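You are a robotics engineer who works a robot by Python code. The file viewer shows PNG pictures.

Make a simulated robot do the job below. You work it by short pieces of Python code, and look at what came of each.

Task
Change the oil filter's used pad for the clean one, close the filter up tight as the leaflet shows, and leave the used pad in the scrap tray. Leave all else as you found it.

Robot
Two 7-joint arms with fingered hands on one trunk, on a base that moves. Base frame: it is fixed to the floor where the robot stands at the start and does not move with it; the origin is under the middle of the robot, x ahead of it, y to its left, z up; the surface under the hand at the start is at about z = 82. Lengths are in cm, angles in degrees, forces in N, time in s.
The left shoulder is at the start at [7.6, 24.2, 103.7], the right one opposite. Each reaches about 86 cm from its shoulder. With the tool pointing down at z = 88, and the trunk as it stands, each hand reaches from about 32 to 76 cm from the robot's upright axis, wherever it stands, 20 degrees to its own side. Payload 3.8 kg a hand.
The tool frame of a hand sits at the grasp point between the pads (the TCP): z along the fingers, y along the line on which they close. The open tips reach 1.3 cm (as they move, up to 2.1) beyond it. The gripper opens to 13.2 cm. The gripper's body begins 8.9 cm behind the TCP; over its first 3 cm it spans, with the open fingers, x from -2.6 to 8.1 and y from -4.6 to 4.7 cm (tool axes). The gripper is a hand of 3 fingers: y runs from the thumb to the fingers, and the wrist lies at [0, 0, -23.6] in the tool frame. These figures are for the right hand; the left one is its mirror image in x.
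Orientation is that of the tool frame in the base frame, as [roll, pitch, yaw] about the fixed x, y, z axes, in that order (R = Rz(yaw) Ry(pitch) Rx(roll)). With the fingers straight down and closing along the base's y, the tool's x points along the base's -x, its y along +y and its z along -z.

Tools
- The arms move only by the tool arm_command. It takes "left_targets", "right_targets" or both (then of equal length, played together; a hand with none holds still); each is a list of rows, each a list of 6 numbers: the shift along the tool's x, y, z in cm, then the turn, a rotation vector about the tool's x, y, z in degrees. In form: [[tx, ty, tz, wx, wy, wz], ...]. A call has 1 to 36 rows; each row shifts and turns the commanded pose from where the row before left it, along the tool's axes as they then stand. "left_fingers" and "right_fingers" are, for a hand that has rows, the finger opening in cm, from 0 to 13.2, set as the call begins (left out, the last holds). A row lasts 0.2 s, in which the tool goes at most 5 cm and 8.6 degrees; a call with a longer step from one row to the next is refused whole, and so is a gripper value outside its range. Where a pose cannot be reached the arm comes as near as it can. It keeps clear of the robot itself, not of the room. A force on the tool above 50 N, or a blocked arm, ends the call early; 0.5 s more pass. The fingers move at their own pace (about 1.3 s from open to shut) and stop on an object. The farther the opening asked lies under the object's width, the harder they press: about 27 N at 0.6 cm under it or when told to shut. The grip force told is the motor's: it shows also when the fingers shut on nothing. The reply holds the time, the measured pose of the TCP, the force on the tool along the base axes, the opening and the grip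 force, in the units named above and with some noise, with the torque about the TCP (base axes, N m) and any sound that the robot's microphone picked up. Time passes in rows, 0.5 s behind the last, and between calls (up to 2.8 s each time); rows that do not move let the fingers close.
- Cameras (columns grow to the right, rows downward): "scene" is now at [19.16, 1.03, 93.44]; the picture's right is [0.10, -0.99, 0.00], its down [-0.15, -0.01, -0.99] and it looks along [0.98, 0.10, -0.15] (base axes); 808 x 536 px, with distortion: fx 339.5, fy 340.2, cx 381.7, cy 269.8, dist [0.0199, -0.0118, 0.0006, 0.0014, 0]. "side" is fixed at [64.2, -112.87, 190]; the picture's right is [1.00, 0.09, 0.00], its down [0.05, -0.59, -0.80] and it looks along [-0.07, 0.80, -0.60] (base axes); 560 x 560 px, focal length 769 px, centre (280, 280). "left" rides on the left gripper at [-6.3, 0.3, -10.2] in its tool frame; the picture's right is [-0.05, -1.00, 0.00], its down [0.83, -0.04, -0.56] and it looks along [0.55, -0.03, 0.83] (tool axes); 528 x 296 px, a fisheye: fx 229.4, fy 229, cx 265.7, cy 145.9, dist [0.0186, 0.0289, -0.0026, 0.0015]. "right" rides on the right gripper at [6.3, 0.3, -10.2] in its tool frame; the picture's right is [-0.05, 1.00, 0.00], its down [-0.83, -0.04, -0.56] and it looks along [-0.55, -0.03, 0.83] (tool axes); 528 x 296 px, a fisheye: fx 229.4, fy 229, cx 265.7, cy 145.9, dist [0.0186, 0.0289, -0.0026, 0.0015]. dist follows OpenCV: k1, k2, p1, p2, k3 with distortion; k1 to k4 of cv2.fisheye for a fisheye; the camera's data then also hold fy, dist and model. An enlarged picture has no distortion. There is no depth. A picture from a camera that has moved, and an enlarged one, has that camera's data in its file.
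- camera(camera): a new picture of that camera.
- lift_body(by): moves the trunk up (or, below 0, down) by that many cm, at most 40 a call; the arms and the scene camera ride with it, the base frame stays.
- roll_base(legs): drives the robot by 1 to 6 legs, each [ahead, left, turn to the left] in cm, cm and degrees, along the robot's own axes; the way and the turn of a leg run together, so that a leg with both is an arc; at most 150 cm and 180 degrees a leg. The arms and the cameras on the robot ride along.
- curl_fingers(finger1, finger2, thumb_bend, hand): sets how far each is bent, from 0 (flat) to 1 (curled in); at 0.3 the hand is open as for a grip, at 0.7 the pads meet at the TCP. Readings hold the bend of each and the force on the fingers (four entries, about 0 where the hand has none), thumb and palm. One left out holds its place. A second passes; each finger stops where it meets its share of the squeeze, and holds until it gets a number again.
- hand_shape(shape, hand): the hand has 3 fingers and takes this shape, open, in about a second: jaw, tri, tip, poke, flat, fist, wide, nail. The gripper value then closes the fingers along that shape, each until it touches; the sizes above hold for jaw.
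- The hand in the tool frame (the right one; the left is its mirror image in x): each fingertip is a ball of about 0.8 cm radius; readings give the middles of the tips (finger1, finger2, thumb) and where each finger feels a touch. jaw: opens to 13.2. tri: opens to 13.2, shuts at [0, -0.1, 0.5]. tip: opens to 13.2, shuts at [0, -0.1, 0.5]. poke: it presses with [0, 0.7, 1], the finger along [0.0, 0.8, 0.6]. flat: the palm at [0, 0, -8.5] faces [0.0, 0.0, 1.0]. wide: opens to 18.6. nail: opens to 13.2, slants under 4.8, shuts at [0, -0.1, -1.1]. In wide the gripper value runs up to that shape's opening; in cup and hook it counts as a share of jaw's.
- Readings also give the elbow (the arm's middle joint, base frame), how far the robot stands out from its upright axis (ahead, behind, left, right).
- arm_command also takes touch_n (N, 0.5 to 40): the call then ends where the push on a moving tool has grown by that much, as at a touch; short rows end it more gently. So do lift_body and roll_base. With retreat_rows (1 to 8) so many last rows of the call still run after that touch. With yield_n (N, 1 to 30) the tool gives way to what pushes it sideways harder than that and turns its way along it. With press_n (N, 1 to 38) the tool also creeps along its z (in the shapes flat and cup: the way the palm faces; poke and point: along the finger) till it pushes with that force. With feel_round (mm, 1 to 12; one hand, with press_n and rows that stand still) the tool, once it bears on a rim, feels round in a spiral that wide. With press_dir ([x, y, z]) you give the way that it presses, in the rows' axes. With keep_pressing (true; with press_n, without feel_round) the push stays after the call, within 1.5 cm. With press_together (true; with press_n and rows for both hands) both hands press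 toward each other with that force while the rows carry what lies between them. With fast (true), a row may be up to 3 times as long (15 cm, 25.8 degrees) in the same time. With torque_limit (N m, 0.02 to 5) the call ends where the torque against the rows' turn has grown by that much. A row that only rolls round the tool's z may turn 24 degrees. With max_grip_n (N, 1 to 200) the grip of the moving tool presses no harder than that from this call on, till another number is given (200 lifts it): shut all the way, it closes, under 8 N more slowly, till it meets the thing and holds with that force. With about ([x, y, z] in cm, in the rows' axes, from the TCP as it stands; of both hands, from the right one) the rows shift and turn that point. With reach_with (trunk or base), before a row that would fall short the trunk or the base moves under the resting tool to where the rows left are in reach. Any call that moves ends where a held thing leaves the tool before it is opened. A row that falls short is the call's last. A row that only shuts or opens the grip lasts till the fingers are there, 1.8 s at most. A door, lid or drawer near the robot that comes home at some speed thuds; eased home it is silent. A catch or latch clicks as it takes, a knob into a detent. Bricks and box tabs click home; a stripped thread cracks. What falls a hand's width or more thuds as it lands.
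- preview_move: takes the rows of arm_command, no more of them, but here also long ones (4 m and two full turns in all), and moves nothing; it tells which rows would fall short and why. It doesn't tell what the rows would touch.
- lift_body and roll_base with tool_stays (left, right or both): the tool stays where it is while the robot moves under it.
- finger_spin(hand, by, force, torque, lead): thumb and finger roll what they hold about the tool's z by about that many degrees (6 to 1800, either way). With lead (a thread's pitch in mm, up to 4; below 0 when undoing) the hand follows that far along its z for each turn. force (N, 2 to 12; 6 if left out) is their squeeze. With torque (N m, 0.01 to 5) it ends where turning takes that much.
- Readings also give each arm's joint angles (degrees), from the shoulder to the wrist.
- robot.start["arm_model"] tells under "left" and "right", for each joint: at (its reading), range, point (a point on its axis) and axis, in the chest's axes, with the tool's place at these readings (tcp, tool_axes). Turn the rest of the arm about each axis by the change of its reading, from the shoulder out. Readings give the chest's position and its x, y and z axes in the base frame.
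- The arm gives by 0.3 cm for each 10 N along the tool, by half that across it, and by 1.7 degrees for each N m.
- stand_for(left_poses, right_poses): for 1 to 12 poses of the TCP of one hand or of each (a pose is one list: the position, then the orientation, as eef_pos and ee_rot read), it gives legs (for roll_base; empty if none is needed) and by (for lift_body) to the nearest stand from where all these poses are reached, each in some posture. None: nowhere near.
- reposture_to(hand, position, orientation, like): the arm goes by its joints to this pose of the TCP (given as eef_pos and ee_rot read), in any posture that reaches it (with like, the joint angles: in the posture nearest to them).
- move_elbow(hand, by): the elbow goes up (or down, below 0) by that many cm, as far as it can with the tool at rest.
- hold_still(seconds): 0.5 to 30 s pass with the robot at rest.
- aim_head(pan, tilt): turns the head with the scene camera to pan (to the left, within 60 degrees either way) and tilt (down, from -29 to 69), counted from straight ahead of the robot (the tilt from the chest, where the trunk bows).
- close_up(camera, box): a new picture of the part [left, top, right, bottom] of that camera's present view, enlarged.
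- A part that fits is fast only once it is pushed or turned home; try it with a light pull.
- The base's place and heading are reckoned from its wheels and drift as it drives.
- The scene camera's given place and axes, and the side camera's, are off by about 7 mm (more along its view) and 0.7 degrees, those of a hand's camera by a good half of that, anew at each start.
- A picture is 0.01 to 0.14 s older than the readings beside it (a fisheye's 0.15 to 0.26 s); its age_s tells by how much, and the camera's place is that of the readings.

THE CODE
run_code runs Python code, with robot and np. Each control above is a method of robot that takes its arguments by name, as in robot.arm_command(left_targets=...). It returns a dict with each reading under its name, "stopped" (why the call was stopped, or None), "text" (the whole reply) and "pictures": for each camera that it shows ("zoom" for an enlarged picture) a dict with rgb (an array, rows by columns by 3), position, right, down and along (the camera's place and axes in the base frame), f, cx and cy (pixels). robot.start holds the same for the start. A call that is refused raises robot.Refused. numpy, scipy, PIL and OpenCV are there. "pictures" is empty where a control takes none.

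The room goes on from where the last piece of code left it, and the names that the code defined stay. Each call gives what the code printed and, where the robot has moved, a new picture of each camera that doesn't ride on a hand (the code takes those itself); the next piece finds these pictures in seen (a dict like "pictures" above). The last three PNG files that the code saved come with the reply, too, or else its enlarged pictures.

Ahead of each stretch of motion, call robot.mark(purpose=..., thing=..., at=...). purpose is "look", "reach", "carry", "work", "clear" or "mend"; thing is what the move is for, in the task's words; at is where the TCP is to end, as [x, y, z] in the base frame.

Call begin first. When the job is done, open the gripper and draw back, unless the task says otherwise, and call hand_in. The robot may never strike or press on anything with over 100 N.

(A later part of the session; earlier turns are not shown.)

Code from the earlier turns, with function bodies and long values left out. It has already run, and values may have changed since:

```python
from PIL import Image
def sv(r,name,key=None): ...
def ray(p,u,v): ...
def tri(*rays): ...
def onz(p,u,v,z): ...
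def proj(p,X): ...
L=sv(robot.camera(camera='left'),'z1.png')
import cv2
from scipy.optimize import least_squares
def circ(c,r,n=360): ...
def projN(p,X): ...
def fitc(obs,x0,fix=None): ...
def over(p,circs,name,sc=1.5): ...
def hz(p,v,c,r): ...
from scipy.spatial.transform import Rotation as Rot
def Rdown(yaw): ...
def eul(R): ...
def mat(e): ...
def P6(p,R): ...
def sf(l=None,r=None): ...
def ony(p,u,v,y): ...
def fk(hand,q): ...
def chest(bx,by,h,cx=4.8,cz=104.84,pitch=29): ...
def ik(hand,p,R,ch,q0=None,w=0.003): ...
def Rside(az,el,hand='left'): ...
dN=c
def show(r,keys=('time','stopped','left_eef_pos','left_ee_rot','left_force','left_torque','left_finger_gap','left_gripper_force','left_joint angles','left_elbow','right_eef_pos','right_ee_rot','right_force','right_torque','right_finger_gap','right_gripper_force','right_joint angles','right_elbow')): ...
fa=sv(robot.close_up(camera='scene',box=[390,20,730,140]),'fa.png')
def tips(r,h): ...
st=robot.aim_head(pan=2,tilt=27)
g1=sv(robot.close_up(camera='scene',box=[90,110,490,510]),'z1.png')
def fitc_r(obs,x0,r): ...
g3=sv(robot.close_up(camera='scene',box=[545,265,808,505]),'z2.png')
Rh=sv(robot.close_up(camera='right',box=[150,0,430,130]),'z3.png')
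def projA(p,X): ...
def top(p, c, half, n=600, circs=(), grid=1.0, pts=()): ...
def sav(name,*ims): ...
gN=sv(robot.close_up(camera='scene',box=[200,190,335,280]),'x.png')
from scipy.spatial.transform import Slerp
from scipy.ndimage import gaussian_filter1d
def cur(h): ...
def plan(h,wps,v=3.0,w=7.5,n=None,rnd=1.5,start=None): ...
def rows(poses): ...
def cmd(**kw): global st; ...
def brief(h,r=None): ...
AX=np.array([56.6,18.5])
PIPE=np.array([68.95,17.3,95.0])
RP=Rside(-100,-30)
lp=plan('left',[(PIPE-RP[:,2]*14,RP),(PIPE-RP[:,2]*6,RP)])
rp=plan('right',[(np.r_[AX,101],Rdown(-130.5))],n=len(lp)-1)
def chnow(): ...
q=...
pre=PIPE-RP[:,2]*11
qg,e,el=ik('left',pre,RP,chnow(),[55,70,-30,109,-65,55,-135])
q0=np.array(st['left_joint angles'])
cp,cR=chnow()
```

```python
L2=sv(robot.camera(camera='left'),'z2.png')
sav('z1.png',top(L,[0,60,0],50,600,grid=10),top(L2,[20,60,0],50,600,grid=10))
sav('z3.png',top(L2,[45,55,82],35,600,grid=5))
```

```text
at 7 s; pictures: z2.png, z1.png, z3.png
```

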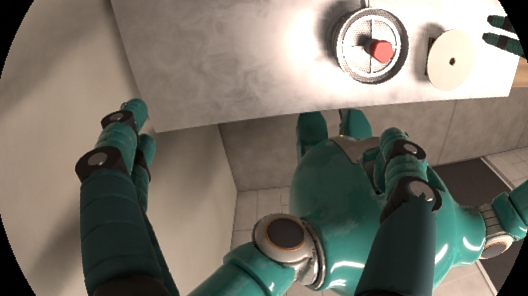

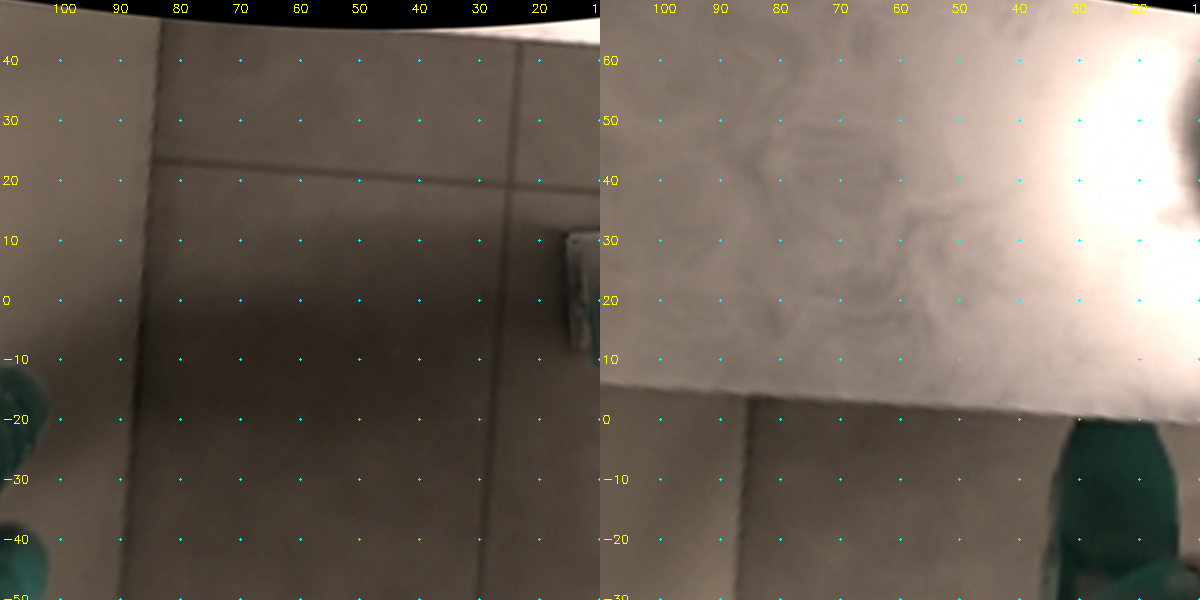

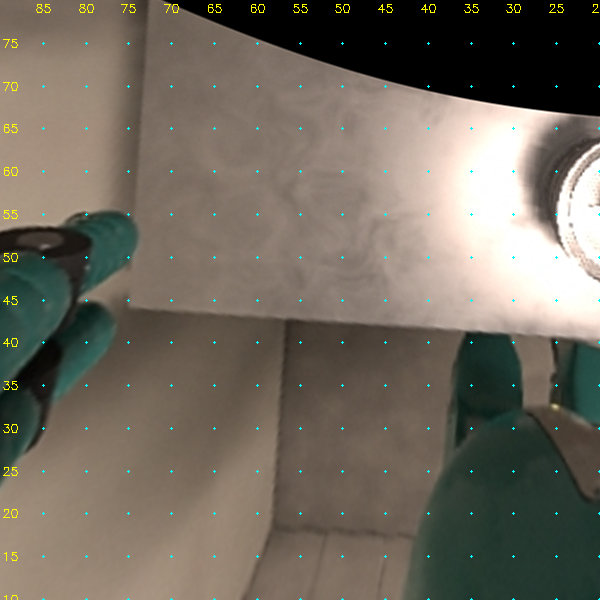

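```python
robot.mark(purpose='reach',thing="oil filter's pipe, to steady the filter",at=list(PIPE))
st=robot.reposture_to(hand='left',position=[float(a) for a in pre],orientation=[float(a) for a in eul(RP)],like=[float(a) for a in qg]); brief('left')
robot.mark(purpose='reach',thing="oil filter's red nut",at=[56.6,18.5,93.2])
rp=plan('right',[(np.r_[AX[0]+0.5,AX[1]-2,104],Rdown(-105)),(np.r_[AX,98],Rdown(-130.5))],w=8)
lp=plan('left',[(PIPE-RP[:,2]*4,RP)],n=len(rp)-1)
cmd(right_targets=rows(rp),left_targets=rows(lp),right_fingers=7.0,left_fingers=5.0); brief('left'); brief('right'); print(st['chest position'])
def mark_tips(p,hs=('left','right'),extra=()):
    im=np.ascontiguousarray(p['rgb']).astype(np.uint8).copy()
    for h in hs:
        for t,q in zip(tips(st,h),projA(p,tips(st,h))):
            d=(t-p['position'])@p['along']
            if d>1: cv2.circle(im,(int(round(q[0])),int(round(q[1]))),int(0.8*p['f']/d),(255,255,0),1)
    for t in extra:
        q=projA(p,t)[0]; cv2.drawMarker(im,(int(round(q[0])),int(round(q[1]))),(0,255,0),cv2.MARKER_CROSS,14,1)
    return im
a1=sv(robot.close_up(camera='scene',box=[150,50,400,300]),'x.png'); sav('z1.png',mark_tips(a1))
a2=sv(robot.camera(camera='right'),'x.png'); sav('z2.png',cv2.resize(mark_tips(a2,extra=[np.r_[AX,94.45]]),None,fx=2,fy=2))
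a3=sv(robot.camera(camera='left'),'x.png'); sav('z3.png',cv2.resize(mark_tips(a3,extra=[PIPE]),None,fx=2,fy=2))
stA=st
```

```text
left t 9.5 stop None p [70.67, 26.55, 100.49] rot [-179.8, 59.9, 80.0] F [-0.4, -0.7, 0.4] T [-0.03, 0.01, -0.01] gap 13.2 grip 0.0 
    q [47.3, 73.0, -15.9, 106.4, -54.1, 66.1, -144.7] elbow [53.24, 66.9, 105.47] tips [[-1.26, 7.43, 0.47], [1.2, 7.36, 0.51], [0.05, -7.44, 0.43]] ff [0.1, 0.0, 0.0, 0.0, 0.0, 0.0]
left t 13.4 stop None p [69.6, 20.76, 97.08] rot [179.8, 60.2, 79.8] F [-1.0, 0.8, 0.2] T [0.0, -0.02, 0.0] gap 4.88 grip 0.0 
    q [51.6, 66.8, -24.1, 109.4, -62.7, 59.0, -139.7] elbow [55.06, 64.12, 102.79] tips [[-1.2, 3.21, 0.63], [1.17, 3.35, 0.54], [-0.01, -3.38, 0.41]] ff [0.0, 0.0, 0.0, 0.1, 0.1, 0.0]
right t 13.4 stop None p [56.44, 18.53, 97.9] rot [-179.9, 0.2, 49.6] F [-0.8, -1.0, 0.1] T [0.01, 0.0, 0.01] gap 6.91 grip 0.1 
    q [124.3, 32.4, -79.8, 106.9, 106.3, -82.9, 125.5] elbow [51.28, -10.65, 124.27] tips [[1.21, 4.24, 0.49], [-1.26, 4.2, 0.53], [0.0, -4.41, 0.48]] ff [0.0, 0.0, 0.1, 0.0, 0.1, 0.0]
[22.92, 20.82, 113.36]
at 13 s; pictures: scene, side, z2.png, x.png, z3.png
```

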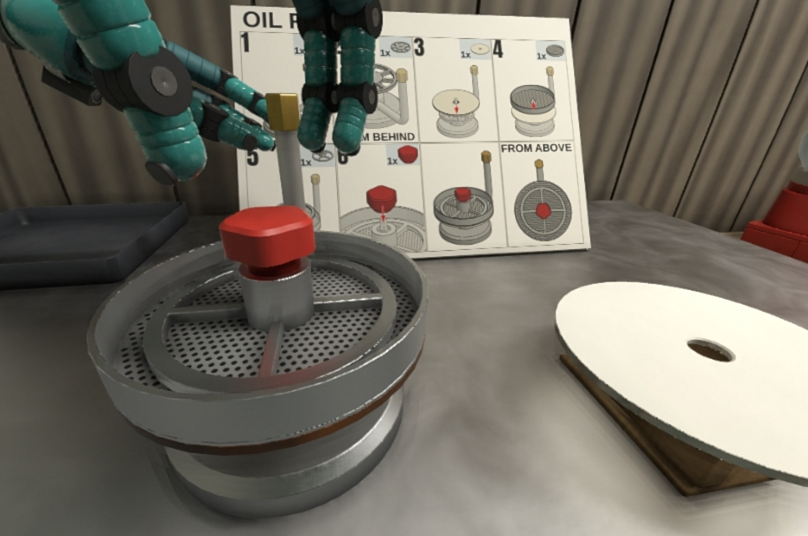

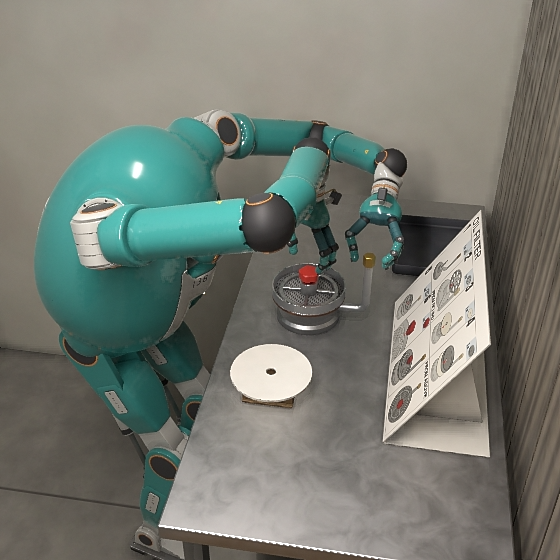

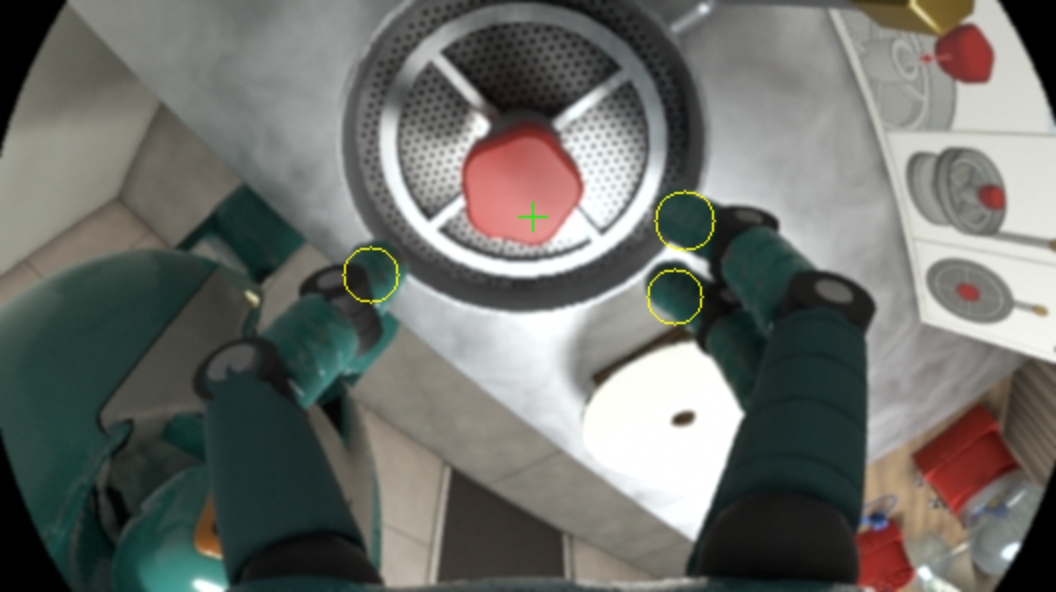

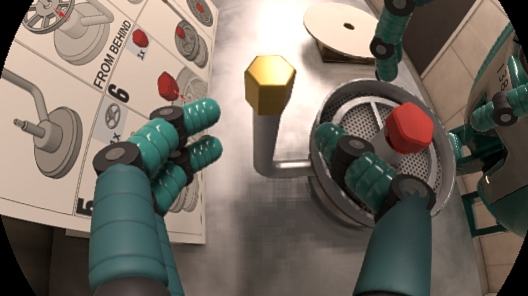

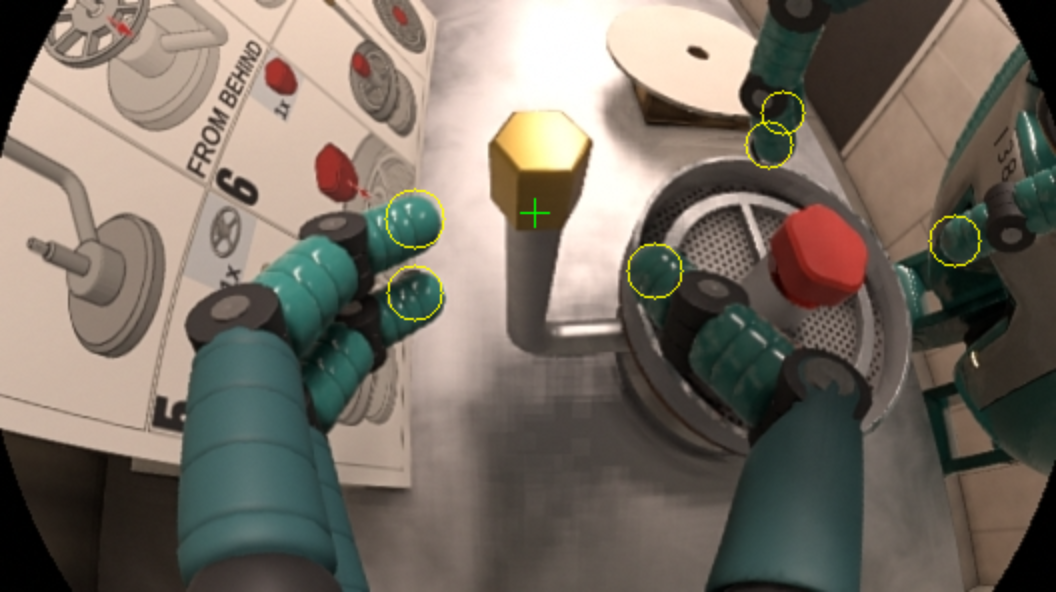

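```python
def rayA(p,u,v):
    m=p.get('model'); d=np.array(p.get('dist',[0]*5),float); K=np.array([[p['f'],0,p['cx']],[0,p.get('fy',p['f']),p['cy']],[0,0,1.]])
    pt=np.array([[[u,v]]],float)
    if m=='fisheye': a,b=cv2.fisheye.undistortPoints(pt,K,d[:4].reshape(4,1))[0,0]
    elif m=='radial': a,b=cv2.undistortPoints(pt,K,d)[0,0]
    else: a,b=(u-p['cx'])/p['f'],(v-p['cy'])/p.get('fy',p['f'])
    dd=np.array(p['along'])+a*np.array(p['right'])+b*np.array(p['down']); return np.array(p['position'],float),dd/np.linalg.norm(dd)
h2=lambda u,v:((u+.5)/2-.5,(v+.5)/2-.5)
def rayto(p,X): o=np.array(p['position'],float); d=np.array(X)-o; return o,d/np.linalg.norm(d)
rn=[rayA(a2,*h2(523,189)),rayA(a3,*h2(828,250)),rayA(Rh,402,152),rayto(gN,[57.0,18.4,94.45])]
print('nut',tri(*rn[:3]),tri(*rn),tri(*rn[:2]))
rh=[rayA(a2,*h2(683,418)),rayA(a3,*h2(697,52)),rayA(Rh,78,191),rayA(g3,564,189)]
print('hole',tri(*rh[:3]),tri(*rh))
rc=[rayA(a3,*h2(541,141)),rayA(seen['scene'],281,95)]; print('cap',tri(*rc))
sav('z1.png',mark_tips(a1))
b2=sv(robot.close_up(camera='right',box=[150,0,390,180]),'x.png'); b3=sv(robot.close_up(camera='left',box=[290,30,500,230]),'x.png')
sav('z2.png',mark_tips(b2),mark_tips(b3))
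sav('z1.png',mark_tips(a1))
sav('z3.png',top(b2,[56.6,18.5,94.0],3.5,400),top(b3,[56.6,18.5,94.0],3.5,400),top(Rh,[56.6,18.5,94.0],3.5,400))
```

```text
nut (array([56.53, 19.09, 93.47]), [0.2555676983539785, 0.29890959401462286, 0.18292978858293116]) (array([56.74, 18.93, 94.06]), [0.39925619238723875, 0.49314429384255853, 0.39516648261923054, 0.6967012618521651]) (array([56.99, 19.44, 94.25]), [0.1072126120346218, 0.10721261203462906])
hole (array([51.  , -4.55, 86.27]), [0.5343944727380103, 0.4744229107011991, 0.07822445610311808]) (array([51.08, -4.44, 86.61]), [0.729377706858313, 0.25771475985204456, 0.1056453195690326, 0.40913620653092553])
cap (array([69.06, 17.74, 99.36]), [0.3463420504874555, 0.3463420504874516])
at 13 s; pictures: z2.png, z1.png, z3.png
```

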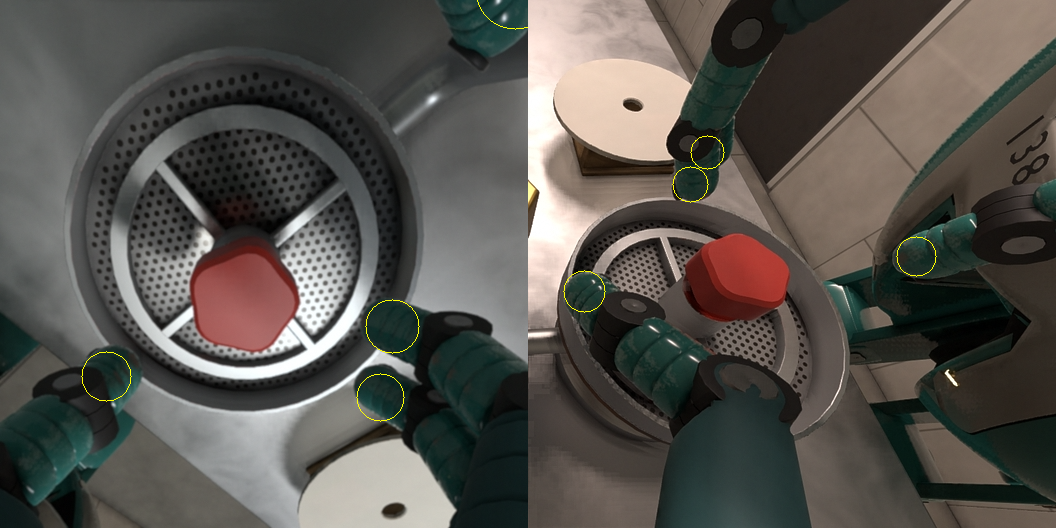

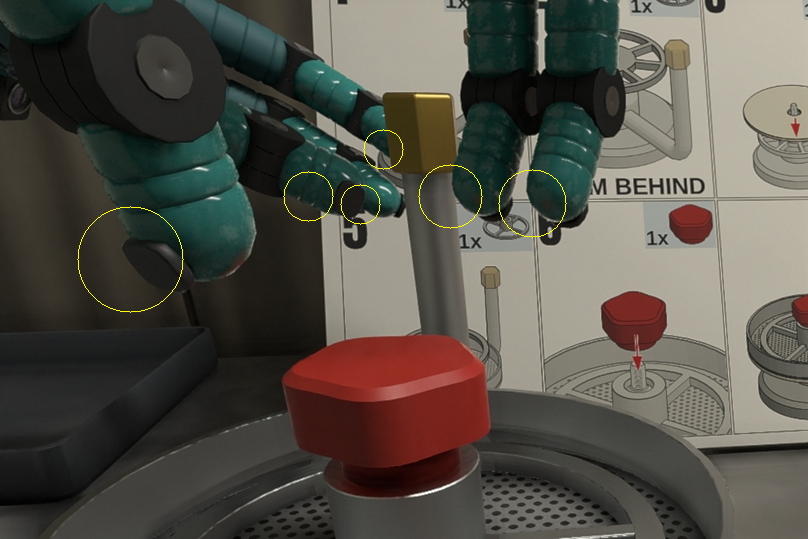

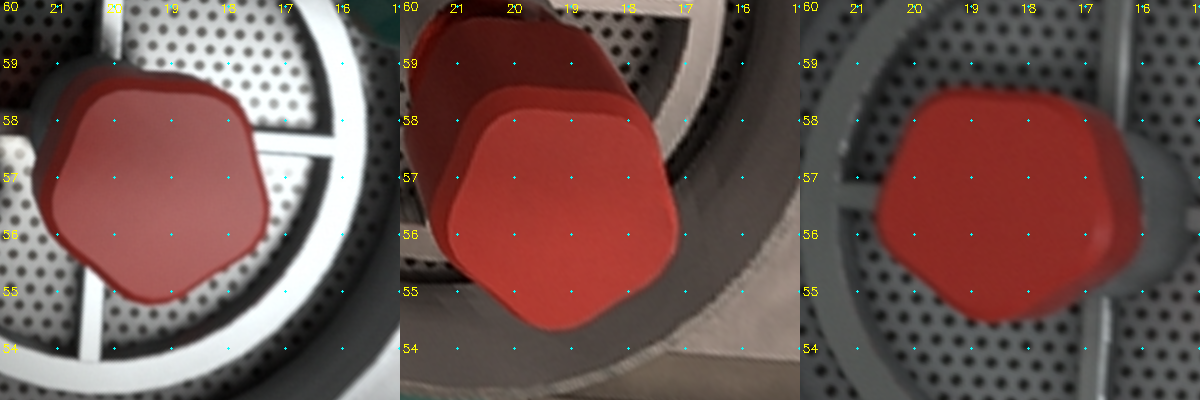

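```python
def corr(p,e):
    q=dict(p); Rm=np.c_[p['right'],p['down'],p['along']]; U,_,Vt=np.linalg.svd(Rm); Rm=U@Vt
    q['position']=np.array(p['position'])+Rm@e[:3]; Rn=Rm@Rot.from_rotvec(np.radians(e[3:6])).as_matrix()
    q['right'],q['down'],q['along']=Rn.T; return q
tR0=np.array([[61.77,11.19,110.31],[64.06,10.54,110.3],[59.06,-3.57,110.47]]); tR=tips(stA,'right'); tL=tips(stA,'left')
# (camera, picture, point or name, pixel, sigma in cm at the point)
OB=[('scene',fa,tR0[0],(106,278),.12),('scene',fa,tR0[1],(101,307),.12),('scene',fa,tR0[2],(695,263),.2),
('scene',a1,tR[0],(483,184),.12),('scene',a1,tR[1],(558,190),.12),('scene',a1,tR[2],(195,228),.2),('scene',a1,tL[1],(383,197),.15),
('right',b2,tR[2],(113,374),.15),('right',b2,tR[0],(391,326),.07),('right',b2,tR[1],(381,394),.07),
('left',a3,tL[0],h2(412,221),.07),('left',a3,tL[1],h2(415,294),.07),('left',a3,tL[2],h2(655,271),.15),
('left',b3,tR[1],(168,180),.2),('left',b3,tR[2],(384,255),.2),
('right',b2,'nut',projA(b2,[56.8,19.2,94])[0],.1),('left',b3,'nut',projA(b3,[56.4,19.15,94])[0],.1),('right',Rh,'nut',projA(Rh,[56.6,18.65,94])[0],.2),('scene',gN,'nut',projA(gN,[57.0,18.4,94.45])[0],.08),
('right',a2,'hole',h2(683,418),.25),('left',a3,'hole',h2(697,52),.25),('right',Rh,'hole',(78,191),.2),('scene',g3,'hole',(564,189),.1),
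('left',a3,'cap',h2(541,141),.1),('scene',a1,'cap',(418,94),.1)]
PT={'nut':[56.6,19,94],'hole':[51,-4.5,86.5],'cap':[69,17.7,99.4]}
def BA():
    names=list(PT); cams=['scene','right','left']
    def res(x):
        E=dict(zip(cams,x[:18].reshape(3,6))); X=dict(zip(names,x[18:].reshape(-1,3))); o=[]
        for c,p,t,uv,s in OB:
            q=corr(p,E[c]); T=X[t] if isinstance(t,str) else np.array(t); oo,d=rayA(q,*uv); o+=list(np.cross(T-oo,d)/s)
        o+=list(E['scene']/np.array([.6,.6,.9,.6,.6,.6]))+list(E['right']/.35)+list(E['left']/.35)
        o+=[(X['nut'][2]-X['hole'][2]-7.65)/.15,(X['cap'][2]-X['nut'][2]-5.45)/.15]
        return o
    r=least_squares(res,np.r_[np.zeros(18),np.ravel([PT[n] for n in names])])
    print('cost',r.cost,np.linalg.norm(r.fun[:3*len(OB)].reshape(-1,3),axis=1).round(1))
    return dict(zip(cams,r.x[:18].reshape(3,6))),dict(zip(names,r.x[18:].reshape(-1,3)))
E,X=BA(); print(E); print(X)
```

```text
cost 28.234953365422168 [1.1 0.8 0.2 0.6 0.8 0.5 0.5 0.1 0.7 1.  0.6 0.8 0.7 5.6 0.8 1.3 1.2 1.9
 0.1 1.6 1.3 0.3 0.3 0.  0.1]
{'scene': array([-0.53,  0.6 , -0.58,  0.41, -0.14, -0.46]), 'right': array([-0.18,  0.06, -0.35, -0.24,  0.31,  0.2 ]), 'left': array([ 0.03, -0.08, -0.05, -0.04, -0.  , -0.07])}
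{'nut': array([56.64, 19.18, 94.17]), 'hole': array([50.95, -4.63, 86.51]), 'cap': array([69.11, 18.33, 99.58])}
at 13 s; pictures: none, as the robot has not moved
```

```python
del OB[13]; E,X=BA(); print(E); print(X)
AX=X['nut'][:2].copy(); PIPE=np.array([X['cap'][0],X['cap'][1],94.8])
def snap(cam,box=None):
    r=robot.close_up(camera=cam,box=box) if box else robot.camera(camera=cam)
    p=list(r['pictures'].values())[0]
    return corr(p,E[cam]) if cam in E else p
YG=-130.5; RG=Rdown(YG)
# the fingers sit on both sides of a corner, the thumb on a flat: the middle of the tips lies 0.1 cm toward the thumb
robot.mark(purpose='reach',thing="oil filter's red nut and pipe",at=[AX[0],AX[1],93.7])
rp=plan('right',[(np.r_[AX,96.2],RG),(np.r_[AX,93.7],RG)],v=1.2)
lp=plan('left',[(PIPE-RP[:,2]*0.4,RP)],n=len(rp)-1)
cmd(right_targets=rows(rp),left_targets=rows(lp),right_fingers=5.6,left_fingers=3.2); brief('left'); brief('right')
a1=snap('scene',[150,100,400,330]); b2=snap('right',[150,20,390,220]); b3=snap('left',[170,40,370,240])
sav('z1.png',mark_tips(a1)); sav('z2.png',mark_tips(b2,extra=[X['nut']]),mark_tips(b3,extra=[PIPE]))
```

```text
cost 10.584775273875074 [1.3 1.  0.1 0.4 0.8 0.4 0.5 0.1 0.5 0.9 0.8 0.5 0.2 0.8 0.8 0.7 1.8 0.3
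 1.5 0.7 0.3 0.5 0.2 0.2]
{'scene': array([-0.52,  0.64, -0.61,  0.43, -0.17, -0.44]), 'right': array([-0.17,  0.05, -0.34, -0.23,  0.29,  0.25]), 'left': array([ 0.01, -0.08,  0.08, -0.15, -0.04,  0.17])}
{'nut': array([56.68, 19.21, 94.11]), 'hole': array([50.93, -4.62, 86.46]), 'cap': array([69.13, 18.36, 99.55])}
left t 14.9 stop None p [69.18, 18.72, 94.9] rot [179.8, 60.2, 79.8] F [0.7, -0.4, -0.1] T [0.0, -0.05, -0.05] gap 3.14 grip 0.1 
    q [52.3, 63.7, -27.4, 109.3, -66.6, 56.7, -138.7] elbow [55.91, 63.31, 101.37] tips [[-1.27, 2.37, 0.47], [1.22, 2.43, 0.53], [-0.05, -2.48, 0.52]] ff [0.0, 0.1, 0.0, 0.0, 0.0, 0.0]
right t 14.9 stop None p [56.82, 19.33, 93.79] rot [179.9, -0.5, 49.7] F [0.2, 0.2, 0.2] T [0.03, 0.02, -0.02] gap 5.57 grip 0.1 
    q [121.0, 29.8, -82.8, 107.0, 101.0, -79.5, 127.0] elbow [51.48, -9.78, 122.12] tips [[1.2, 3.57, 0.55], [-1.11, 3.58, 0.55], [-0.03, -3.64, 0.45]] ff [0.0, 0.0, 0.0, 0.1, 0.0, 0.0]
at 15 s; pictures: scene, side, z1.png, z2.png
```

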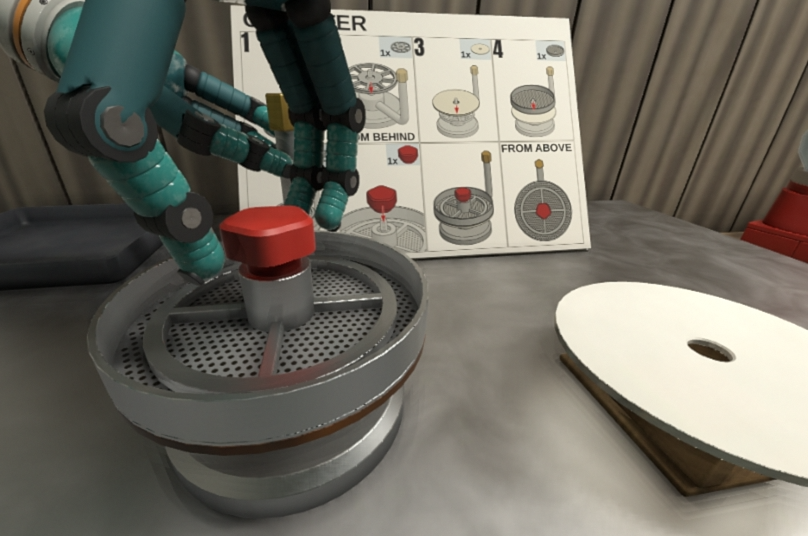

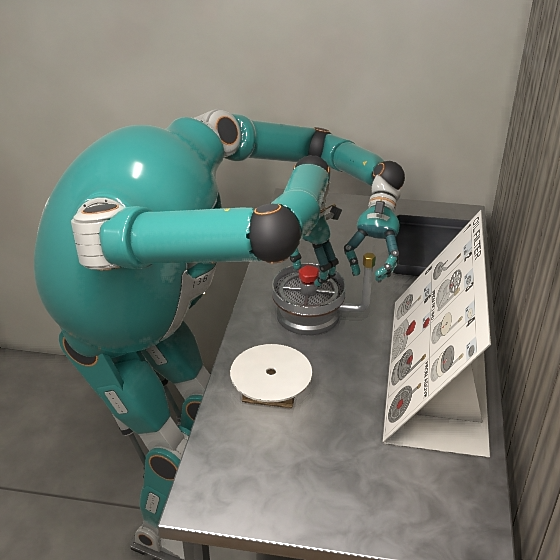

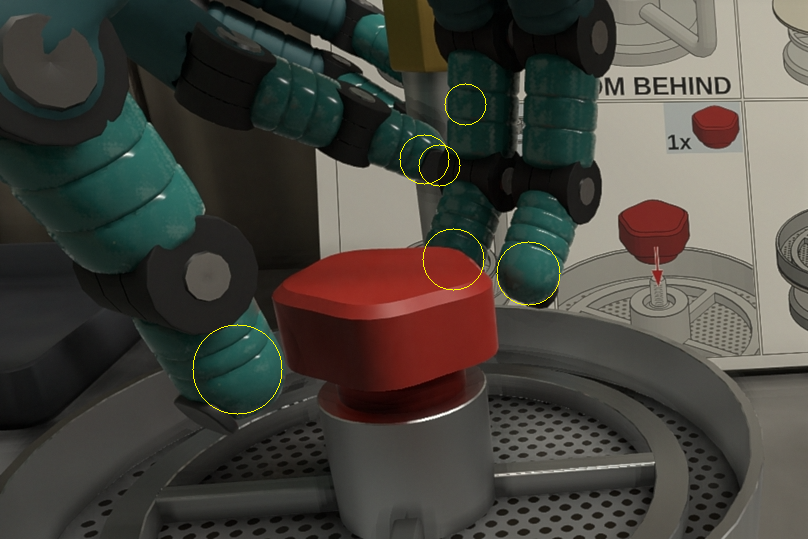

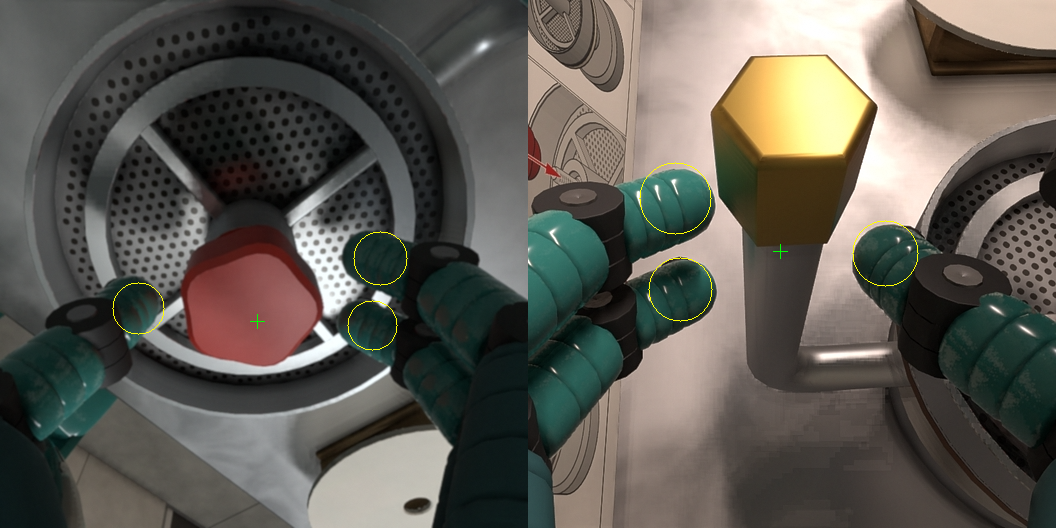

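```python
r=robot.camera(camera='right'); print(r.keys()); print(r['text'])
for i in range(3):
    p=list(robot.camera(camera='right')['pictures'].values())[0]; print(p['position'],p['along'])
sav('z1.png',top(b2,[56.7,19.2,94.11],3,500,pts=[AX,st['right_eef_pos']]),top(a1,[56.7,19.2,94.11],3,500,pts=[AX]))
sav('z2.png',top(b2,[56.7,19.2,90.5],9,600,circs=[(AX,7.8)]),top(b2,[56.7,19.2,89.2],9,600,circs=[(AX,6.1)]))
```

```text
dict_keys(['stopped', 'text', 'taken', 'pictures'])
taken
[ 61.    23.83 103.92] [-0.38 -0.4  -0.84]
[ 61.    23.83 103.92] [-0.38 -0.4  -0.84]
[ 61.    23.83 103.92] [-0.38 -0.4  -0.84]
at 15 s; pictures: z1.png, z2.png
```

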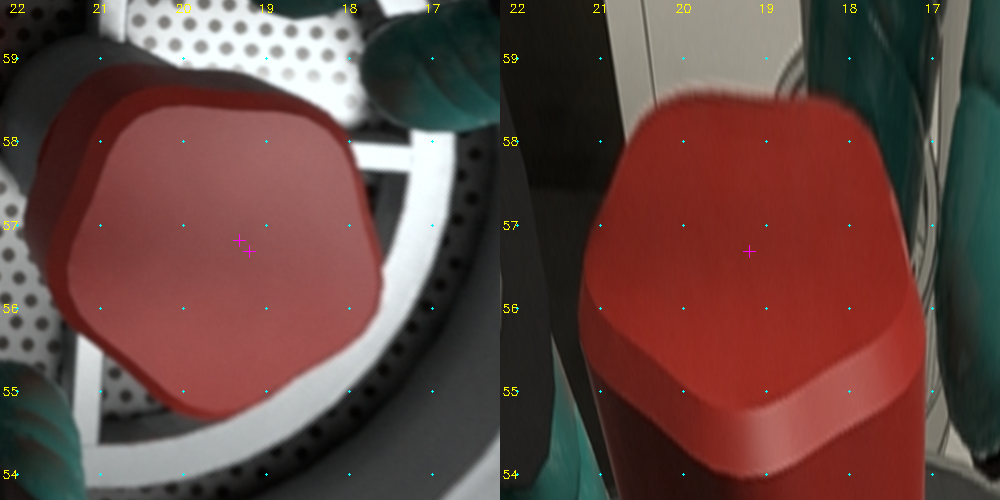

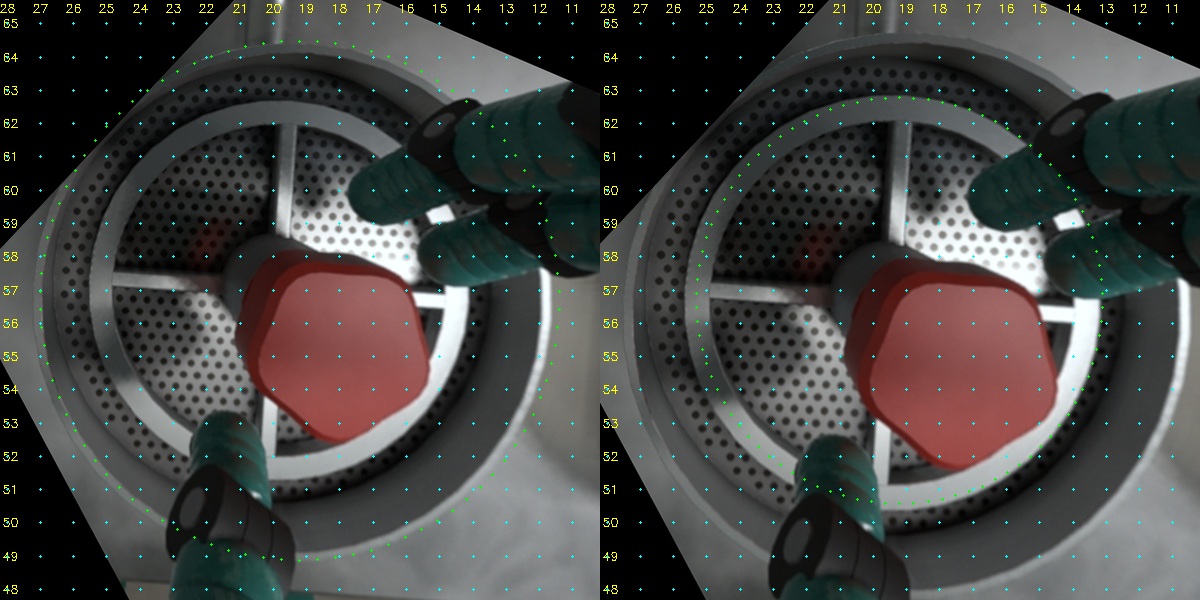

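```python
Z=[0.]*6
def dl(h,d): return [float(a) for a in np.r_[cur(h)[1].T@np.array(d,float),0,0,0]]
robot.mark(purpose='work',thing="oil filter's red nut: unscrew it",at=[AX[0],AX[1],93.7])
cmd(left_targets=[Z]*5,right_targets=[dl('right',[-0.08,0.05,0])]+[Z]*4,left_fingers=0,right_fingers=0); print(st['text'])
a1=snap('scene',[150,100,400,330]); b2=snap('right',[150,20,390,220]); b3=snap('left',[170,40,370,240])
sav('z1.png',mark_tips(a1)); sav('z2.png',mark_tips(b2,extra=[X['nut']]),mark_tips(b3,extra=[PIPE]))
```

```text
time: 17.1
left_eef_pos: [69.15, 18.68, 94.87]
left_ee_rot: [179.7, 60.1, 79.7]
left_force: [-0.3, -0.8, -0.1]
left_mean force: [-0.64, -1.05, -0.1]
left_torque: [0.05, -0.04, 0.02]
left_finger_gap: 1.24
left_gripper_force: 26.6
left_shape: jaw
left_bend: [0.67, 0.67, 0.66]
left_finger forces: [11.9, 13.5, 0.1, 0.0, 25.8, 0.0]
left_fingertips: [[-1.19, 1.44, 0.52], [1.22, 1.42, 0.5], [-0.01, -1.37, 0.28]]
left_touch: [[-1.05, 0.9, 0.3], [1.18, 0.87, 0.73], [-0.05, -0.75, 0.35]]
left_joint angles: [52.3, 63.7, -27.5, 109.4, -66.8, 56.6, -138.6]
left_elbow: [55.91, 63.31, 101.37]
right_eef_pos: [56.61, 19.3, 93.76]
right_ee_rot: [-180.0, -0.5, 49.8]
right_force: [-2.9, 0.5, 1.0]
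right_mean force: [-2.36, 0.45, 0.18]
right_torque: [-0.02, 0.02, 0.03]
right_finger_gap: 3.52
right_gripper_force: 26.7
right_shape: jaw
right_bend: [0.6, 0.6, 0.6]
right_finger forces: [12.5, 10.8, 0.0, 0.0, 25.2, 0.1]
right_fingertips: [[1.25, 2.46, 0.53], [-1.17, 2.51, 0.46], [0.06, -2.5, 0.41]]
right_touch: [[0.99, 1.95, 0.52], [-0.89, 1.97, 0.51], [0.1, -2.03, 0.35]]
right_joint angles: [121.0, 29.8, -82.8, 107.2, 101.0, -79.5, 127.2]
right_elbow: [51.48, -9.78, 122.12]
left joints allow a turn about the tool's z of: [40.0, -360.0]
right joints allow a turn about the tool's z of: [80.0, -300.0]
trunk travel left (down, up): [-43.0, 5.2]
robot x, y, heading: [20.74, 21.2, -15.0]
stands out: [52.6, 28.0, 56.9, 30.8]
chest position: [22.89, 20.82, 113.36]
chest axes: [[0.9119, -0.2421, -0.3313], [0.2566, 0.9665, 0.0001], [0.3202, -0.0852, 0.9435]]
head pan, tilt: [1.9, 27.0]
at 17 s; pictures: scene, side, z1.png, z2.png
```

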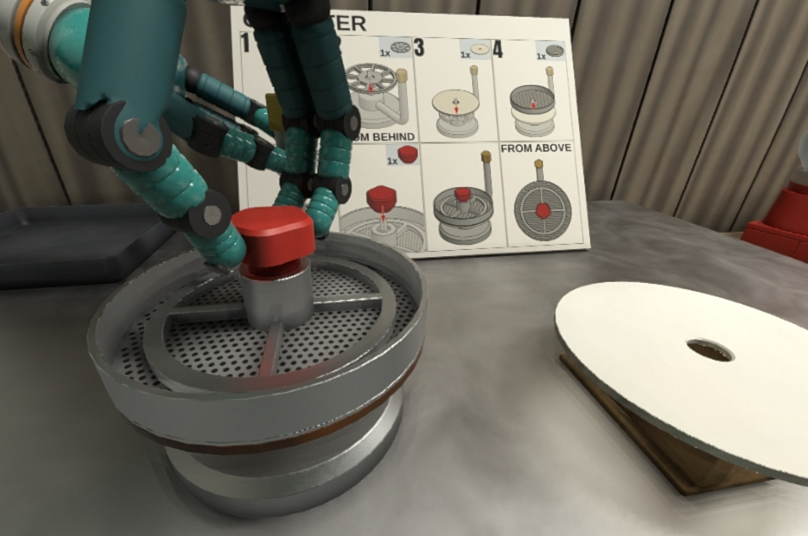

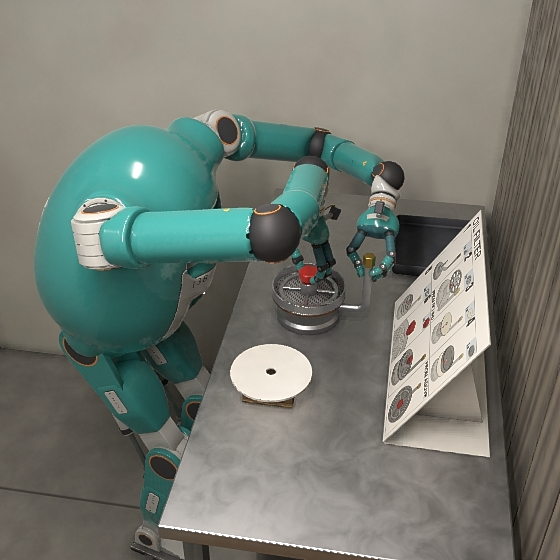

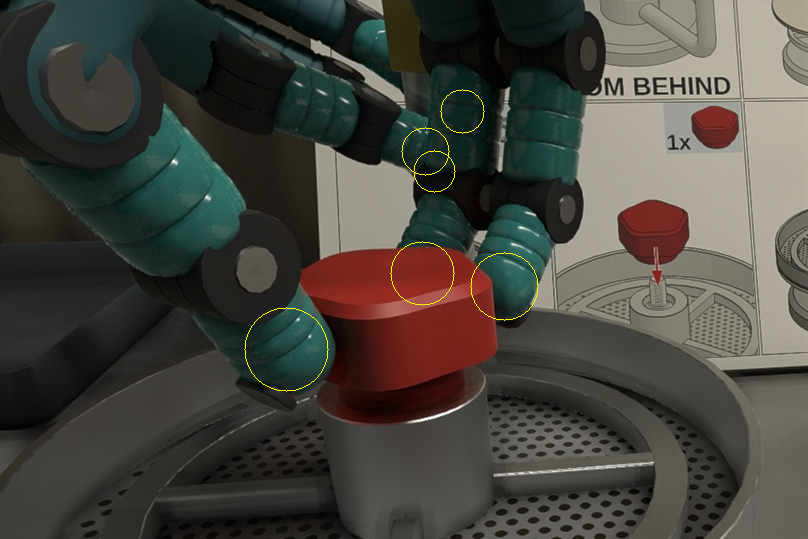

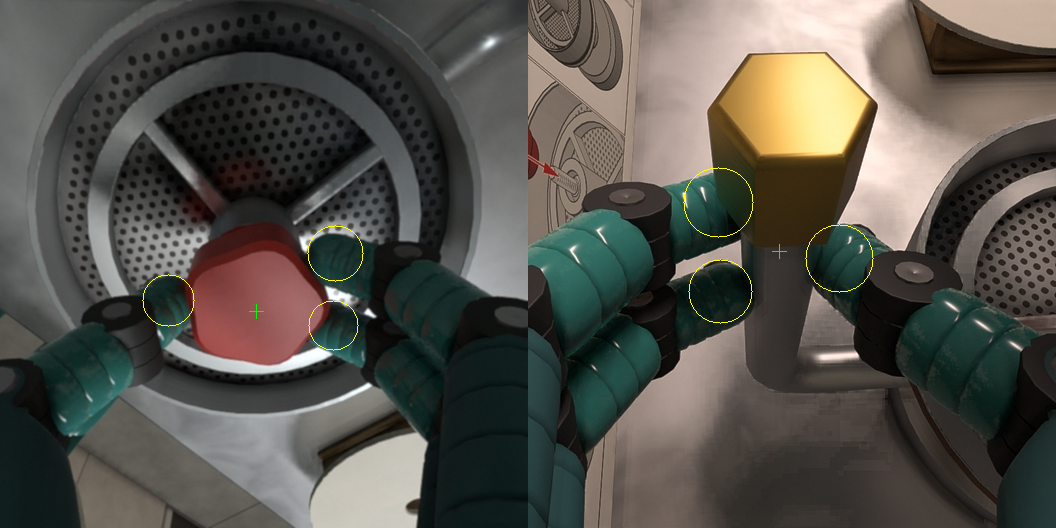

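```python
cmd(right_targets=[[0,0,0,0,0,-2.5]]*4,torque_limit=1.2,about=[0.05,0.05,0]); brief('right'); brief('left'); print([l for l in st['text'].split('\n') if not l.startswith(('left_','right_'))])
a1=snap('scene',[150,100,400,330]); sav('z1.png',mark_tips(a1))
```

```text
right t 18.2 stop None p [56.45, 18.89, 93.85] rot [179.7, 0.2, 59.1] F [-7.2, -6.7, 0.4] T [-0.06, -0.13, 0.0] gap 3.16 grip 26.9 
    q [120.5, 29.8, -82.2, 107.4, 100.8, -80.8, 118.0] elbow [52.0, -10.18, 121.63] tips [[1.23, 2.35, 0.39], [-1.21, 1.97, 0.27], [0.02, -2.08, 0.14]] ff [11.3, 10.2, 0.0, 0.0, 22.8, 0.0]
left t 18.2 stop None p [69.22, 18.68, 94.87] rot [179.6, 60.0, 79.7] F [1.9, 0.0, -0.4] T [0.07, -0.1, 0.03] gap 1.25 grip 27.0 
    q [52.3, 63.7, -27.4, 109.3, -66.8, 56.6, -138.7] elbow [55.91, 63.31, 101.37] tips [[-1.19, 1.44, 0.52], [1.22, 1.42, 0.5], [0.04, -1.27, 0.27]] ff [12.5, 15.8, 0.1, 0.0, 24.9, 0.1]
['time: 18.2', "right joints allow a turn about the tool's z of: [90.0, -290.0]", 'trunk travel left (down, up): [-43.0, 5.2]', 'robot x, y, heading: [20.74, 21.19, -15.0]', 'stands out: [52.7, 28.0, 56.8, 30.9]', 'chest position: [22.9, 20.88, 113.2]', 'chest axes: [[0.912, -0.242, -0.3311], [0.2567, 0.9665, 0.0008], [0.3198, -0.0857, 0.9436]]', 'head pan, tilt: [1.9, 27.0]']
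at 18 s; pictures: scene, side, z1.png
```

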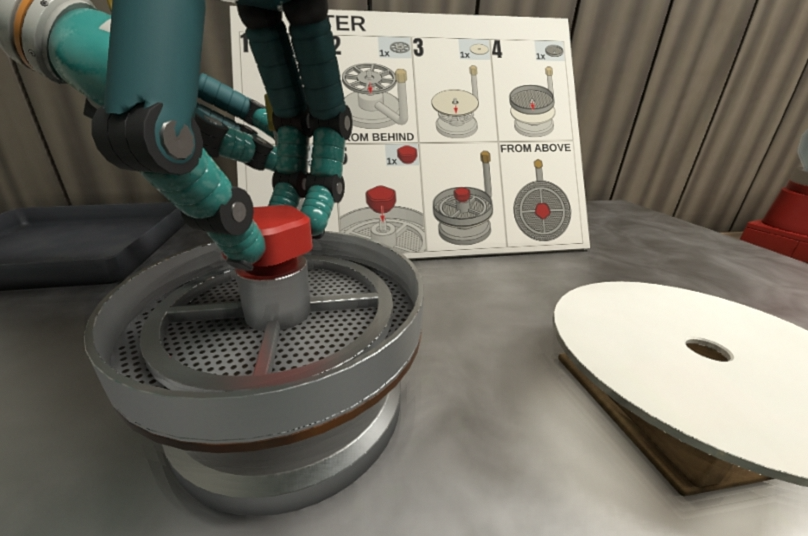

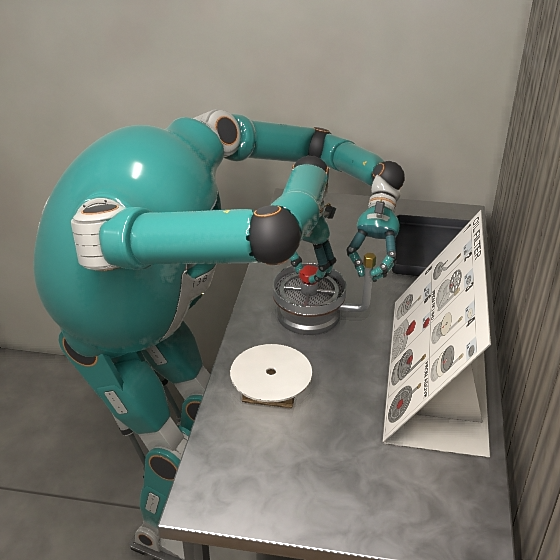

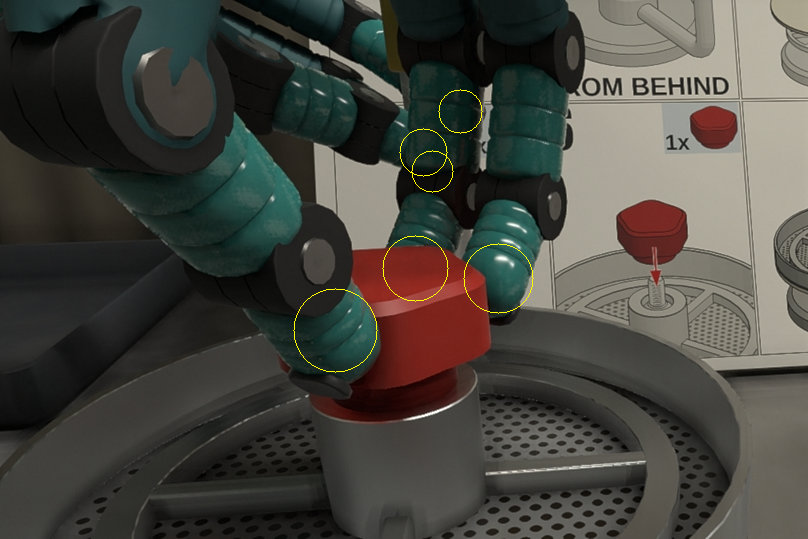

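```python
print(st['text'])
b2n=snap('right',[150,20,390,220]); sav('z1.png',mark_tips(b2),mark_tips(b2n))
sav('z2.png',top(b2n,[56.7,19.2,94.11],3.5,500,pts=[AX,st['right_eef_pos']],circs=[(t,0.8) for t in tips(st,'right')]),top(a1,[56.7,19.2,94.11],3.5,500,pts=[AX]))
c=snap('side',[280,235,345,300]); sav('z3.png',c['rgb'])
```

```text
time: 18.2
left_eef_pos: [69.22, 18.68, 94.87]
left_ee_rot: [179.6, 60.0, 79.7]
left_force: [1.9, 0.0, -0.4]
left_torque: [0.07, -0.1, 0.03]
left_finger_gap: 1.25
left_gripper_force: 27.0
left_shape: jaw
left_bend: [0.67, 0.67, 0.66]
left_finger forces: [12.5, 15.8, 0.1, 0.0, 24.9, 0.1]
left_fingertips: [[-1.19, 1.44, 0.52], [1.22, 1.42, 0.5], [0.04, -1.27, 0.27]]
left_touch: [[-1.01, 0.9, 0.29], [1.07, 0.88, 0.61], [-0.01, -0.88, 0.31]]
left_joint angles: [52.3, 63.7, -27.4, 109.3, -66.8, 56.6, -138.7]
left_elbow: [55.91, 63.31, 101.37]
right_eef_pos: [56.45, 18.89, 93.85]
right_ee_rot: [179.7, 0.2, 59.1]
right_force: [-7.2, -6.7, 0.4]
right_torque: [-0.06, -0.13, 0.0]
right_finger_gap: 3.16
right_gripper_force: 26.9
right_shape: jaw
right_bend: [0.61, 0.64, 0.61]
right_finger forces: [11.3, 10.2, 0.0, 0.0, 22.8, 0.0]
right_fingertips: [[1.23, 2.35, 0.39], [-1.21, 1.97, 0.27], [0.02, -2.08, 0.14]]
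right_touch: [[0.99, 2.09, 0.63], [-0.73, 1.85, 1.05], [-0.02, -1.79, 0.29]]
right_joint angles: [120.5, 29.8, -82.2, 107.4, 100.8, -80.8, 118.0]
right_elbow: [52.0, -10.18, 121.63]
right joints allow a turn about the tool's z of: [90.0, -290.0]
trunk travel left (down, up): [-43.0, 5.2]
robot x, y, heading: [20.74, 21.19, -15.0]
stands out: [52.7, 28.0, 56.8, 30.9]
chest position: [22.9, 20.88, 113.2]
chest axes: [[0.912, -0.242, -0.3311], [0.2567, 0.9665, 0.0008], [0.3198, -0.0857, 0.9436]]
head pan, tilt: [1.9, 27.0]
at 18 s; pictures: z1.png, z2.png, z3.png
```

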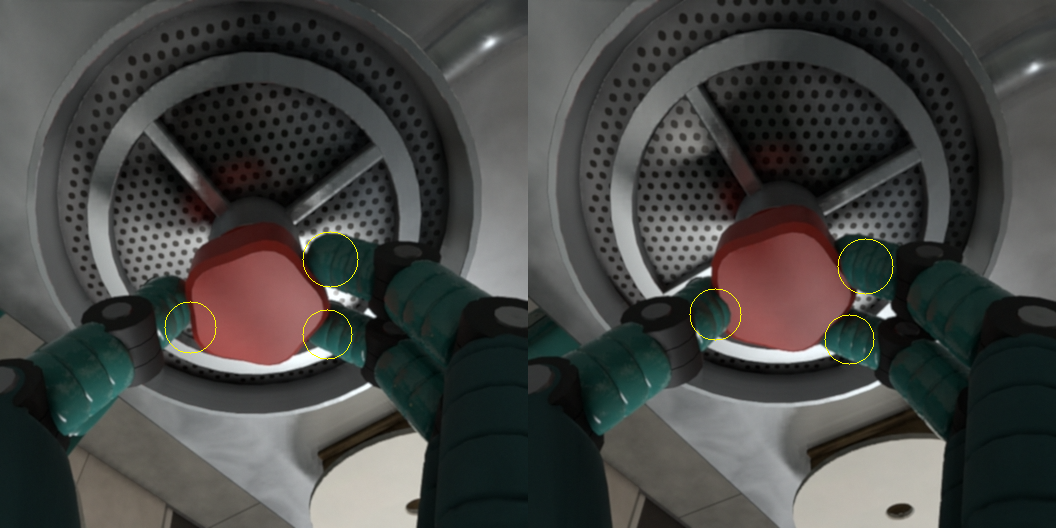

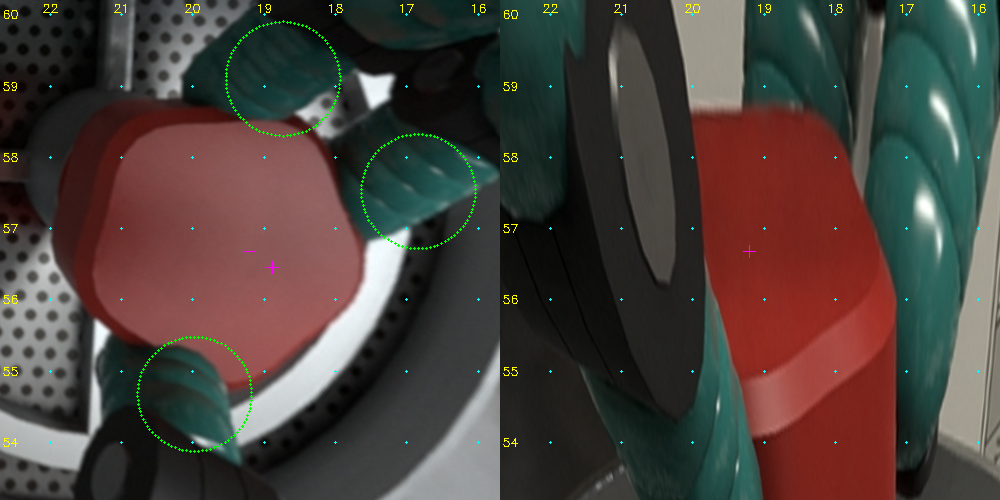

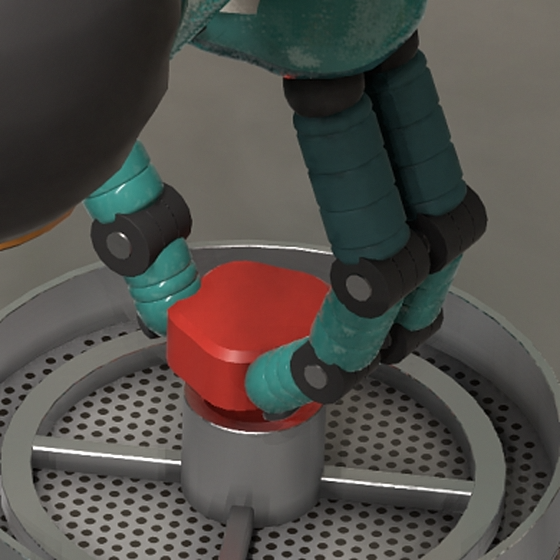

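```python
a1z=snap('scene',[195,180,330,290]); sav('z1.png',a1z['rgb'])
b3=snap('left',[370,70,470,170]); sav('z2.png',mark_tips(b3),snap('right',[200,95,320,195])['rgb'])
```

```text
at 18 s; pictures: z1.png, z2.png
```

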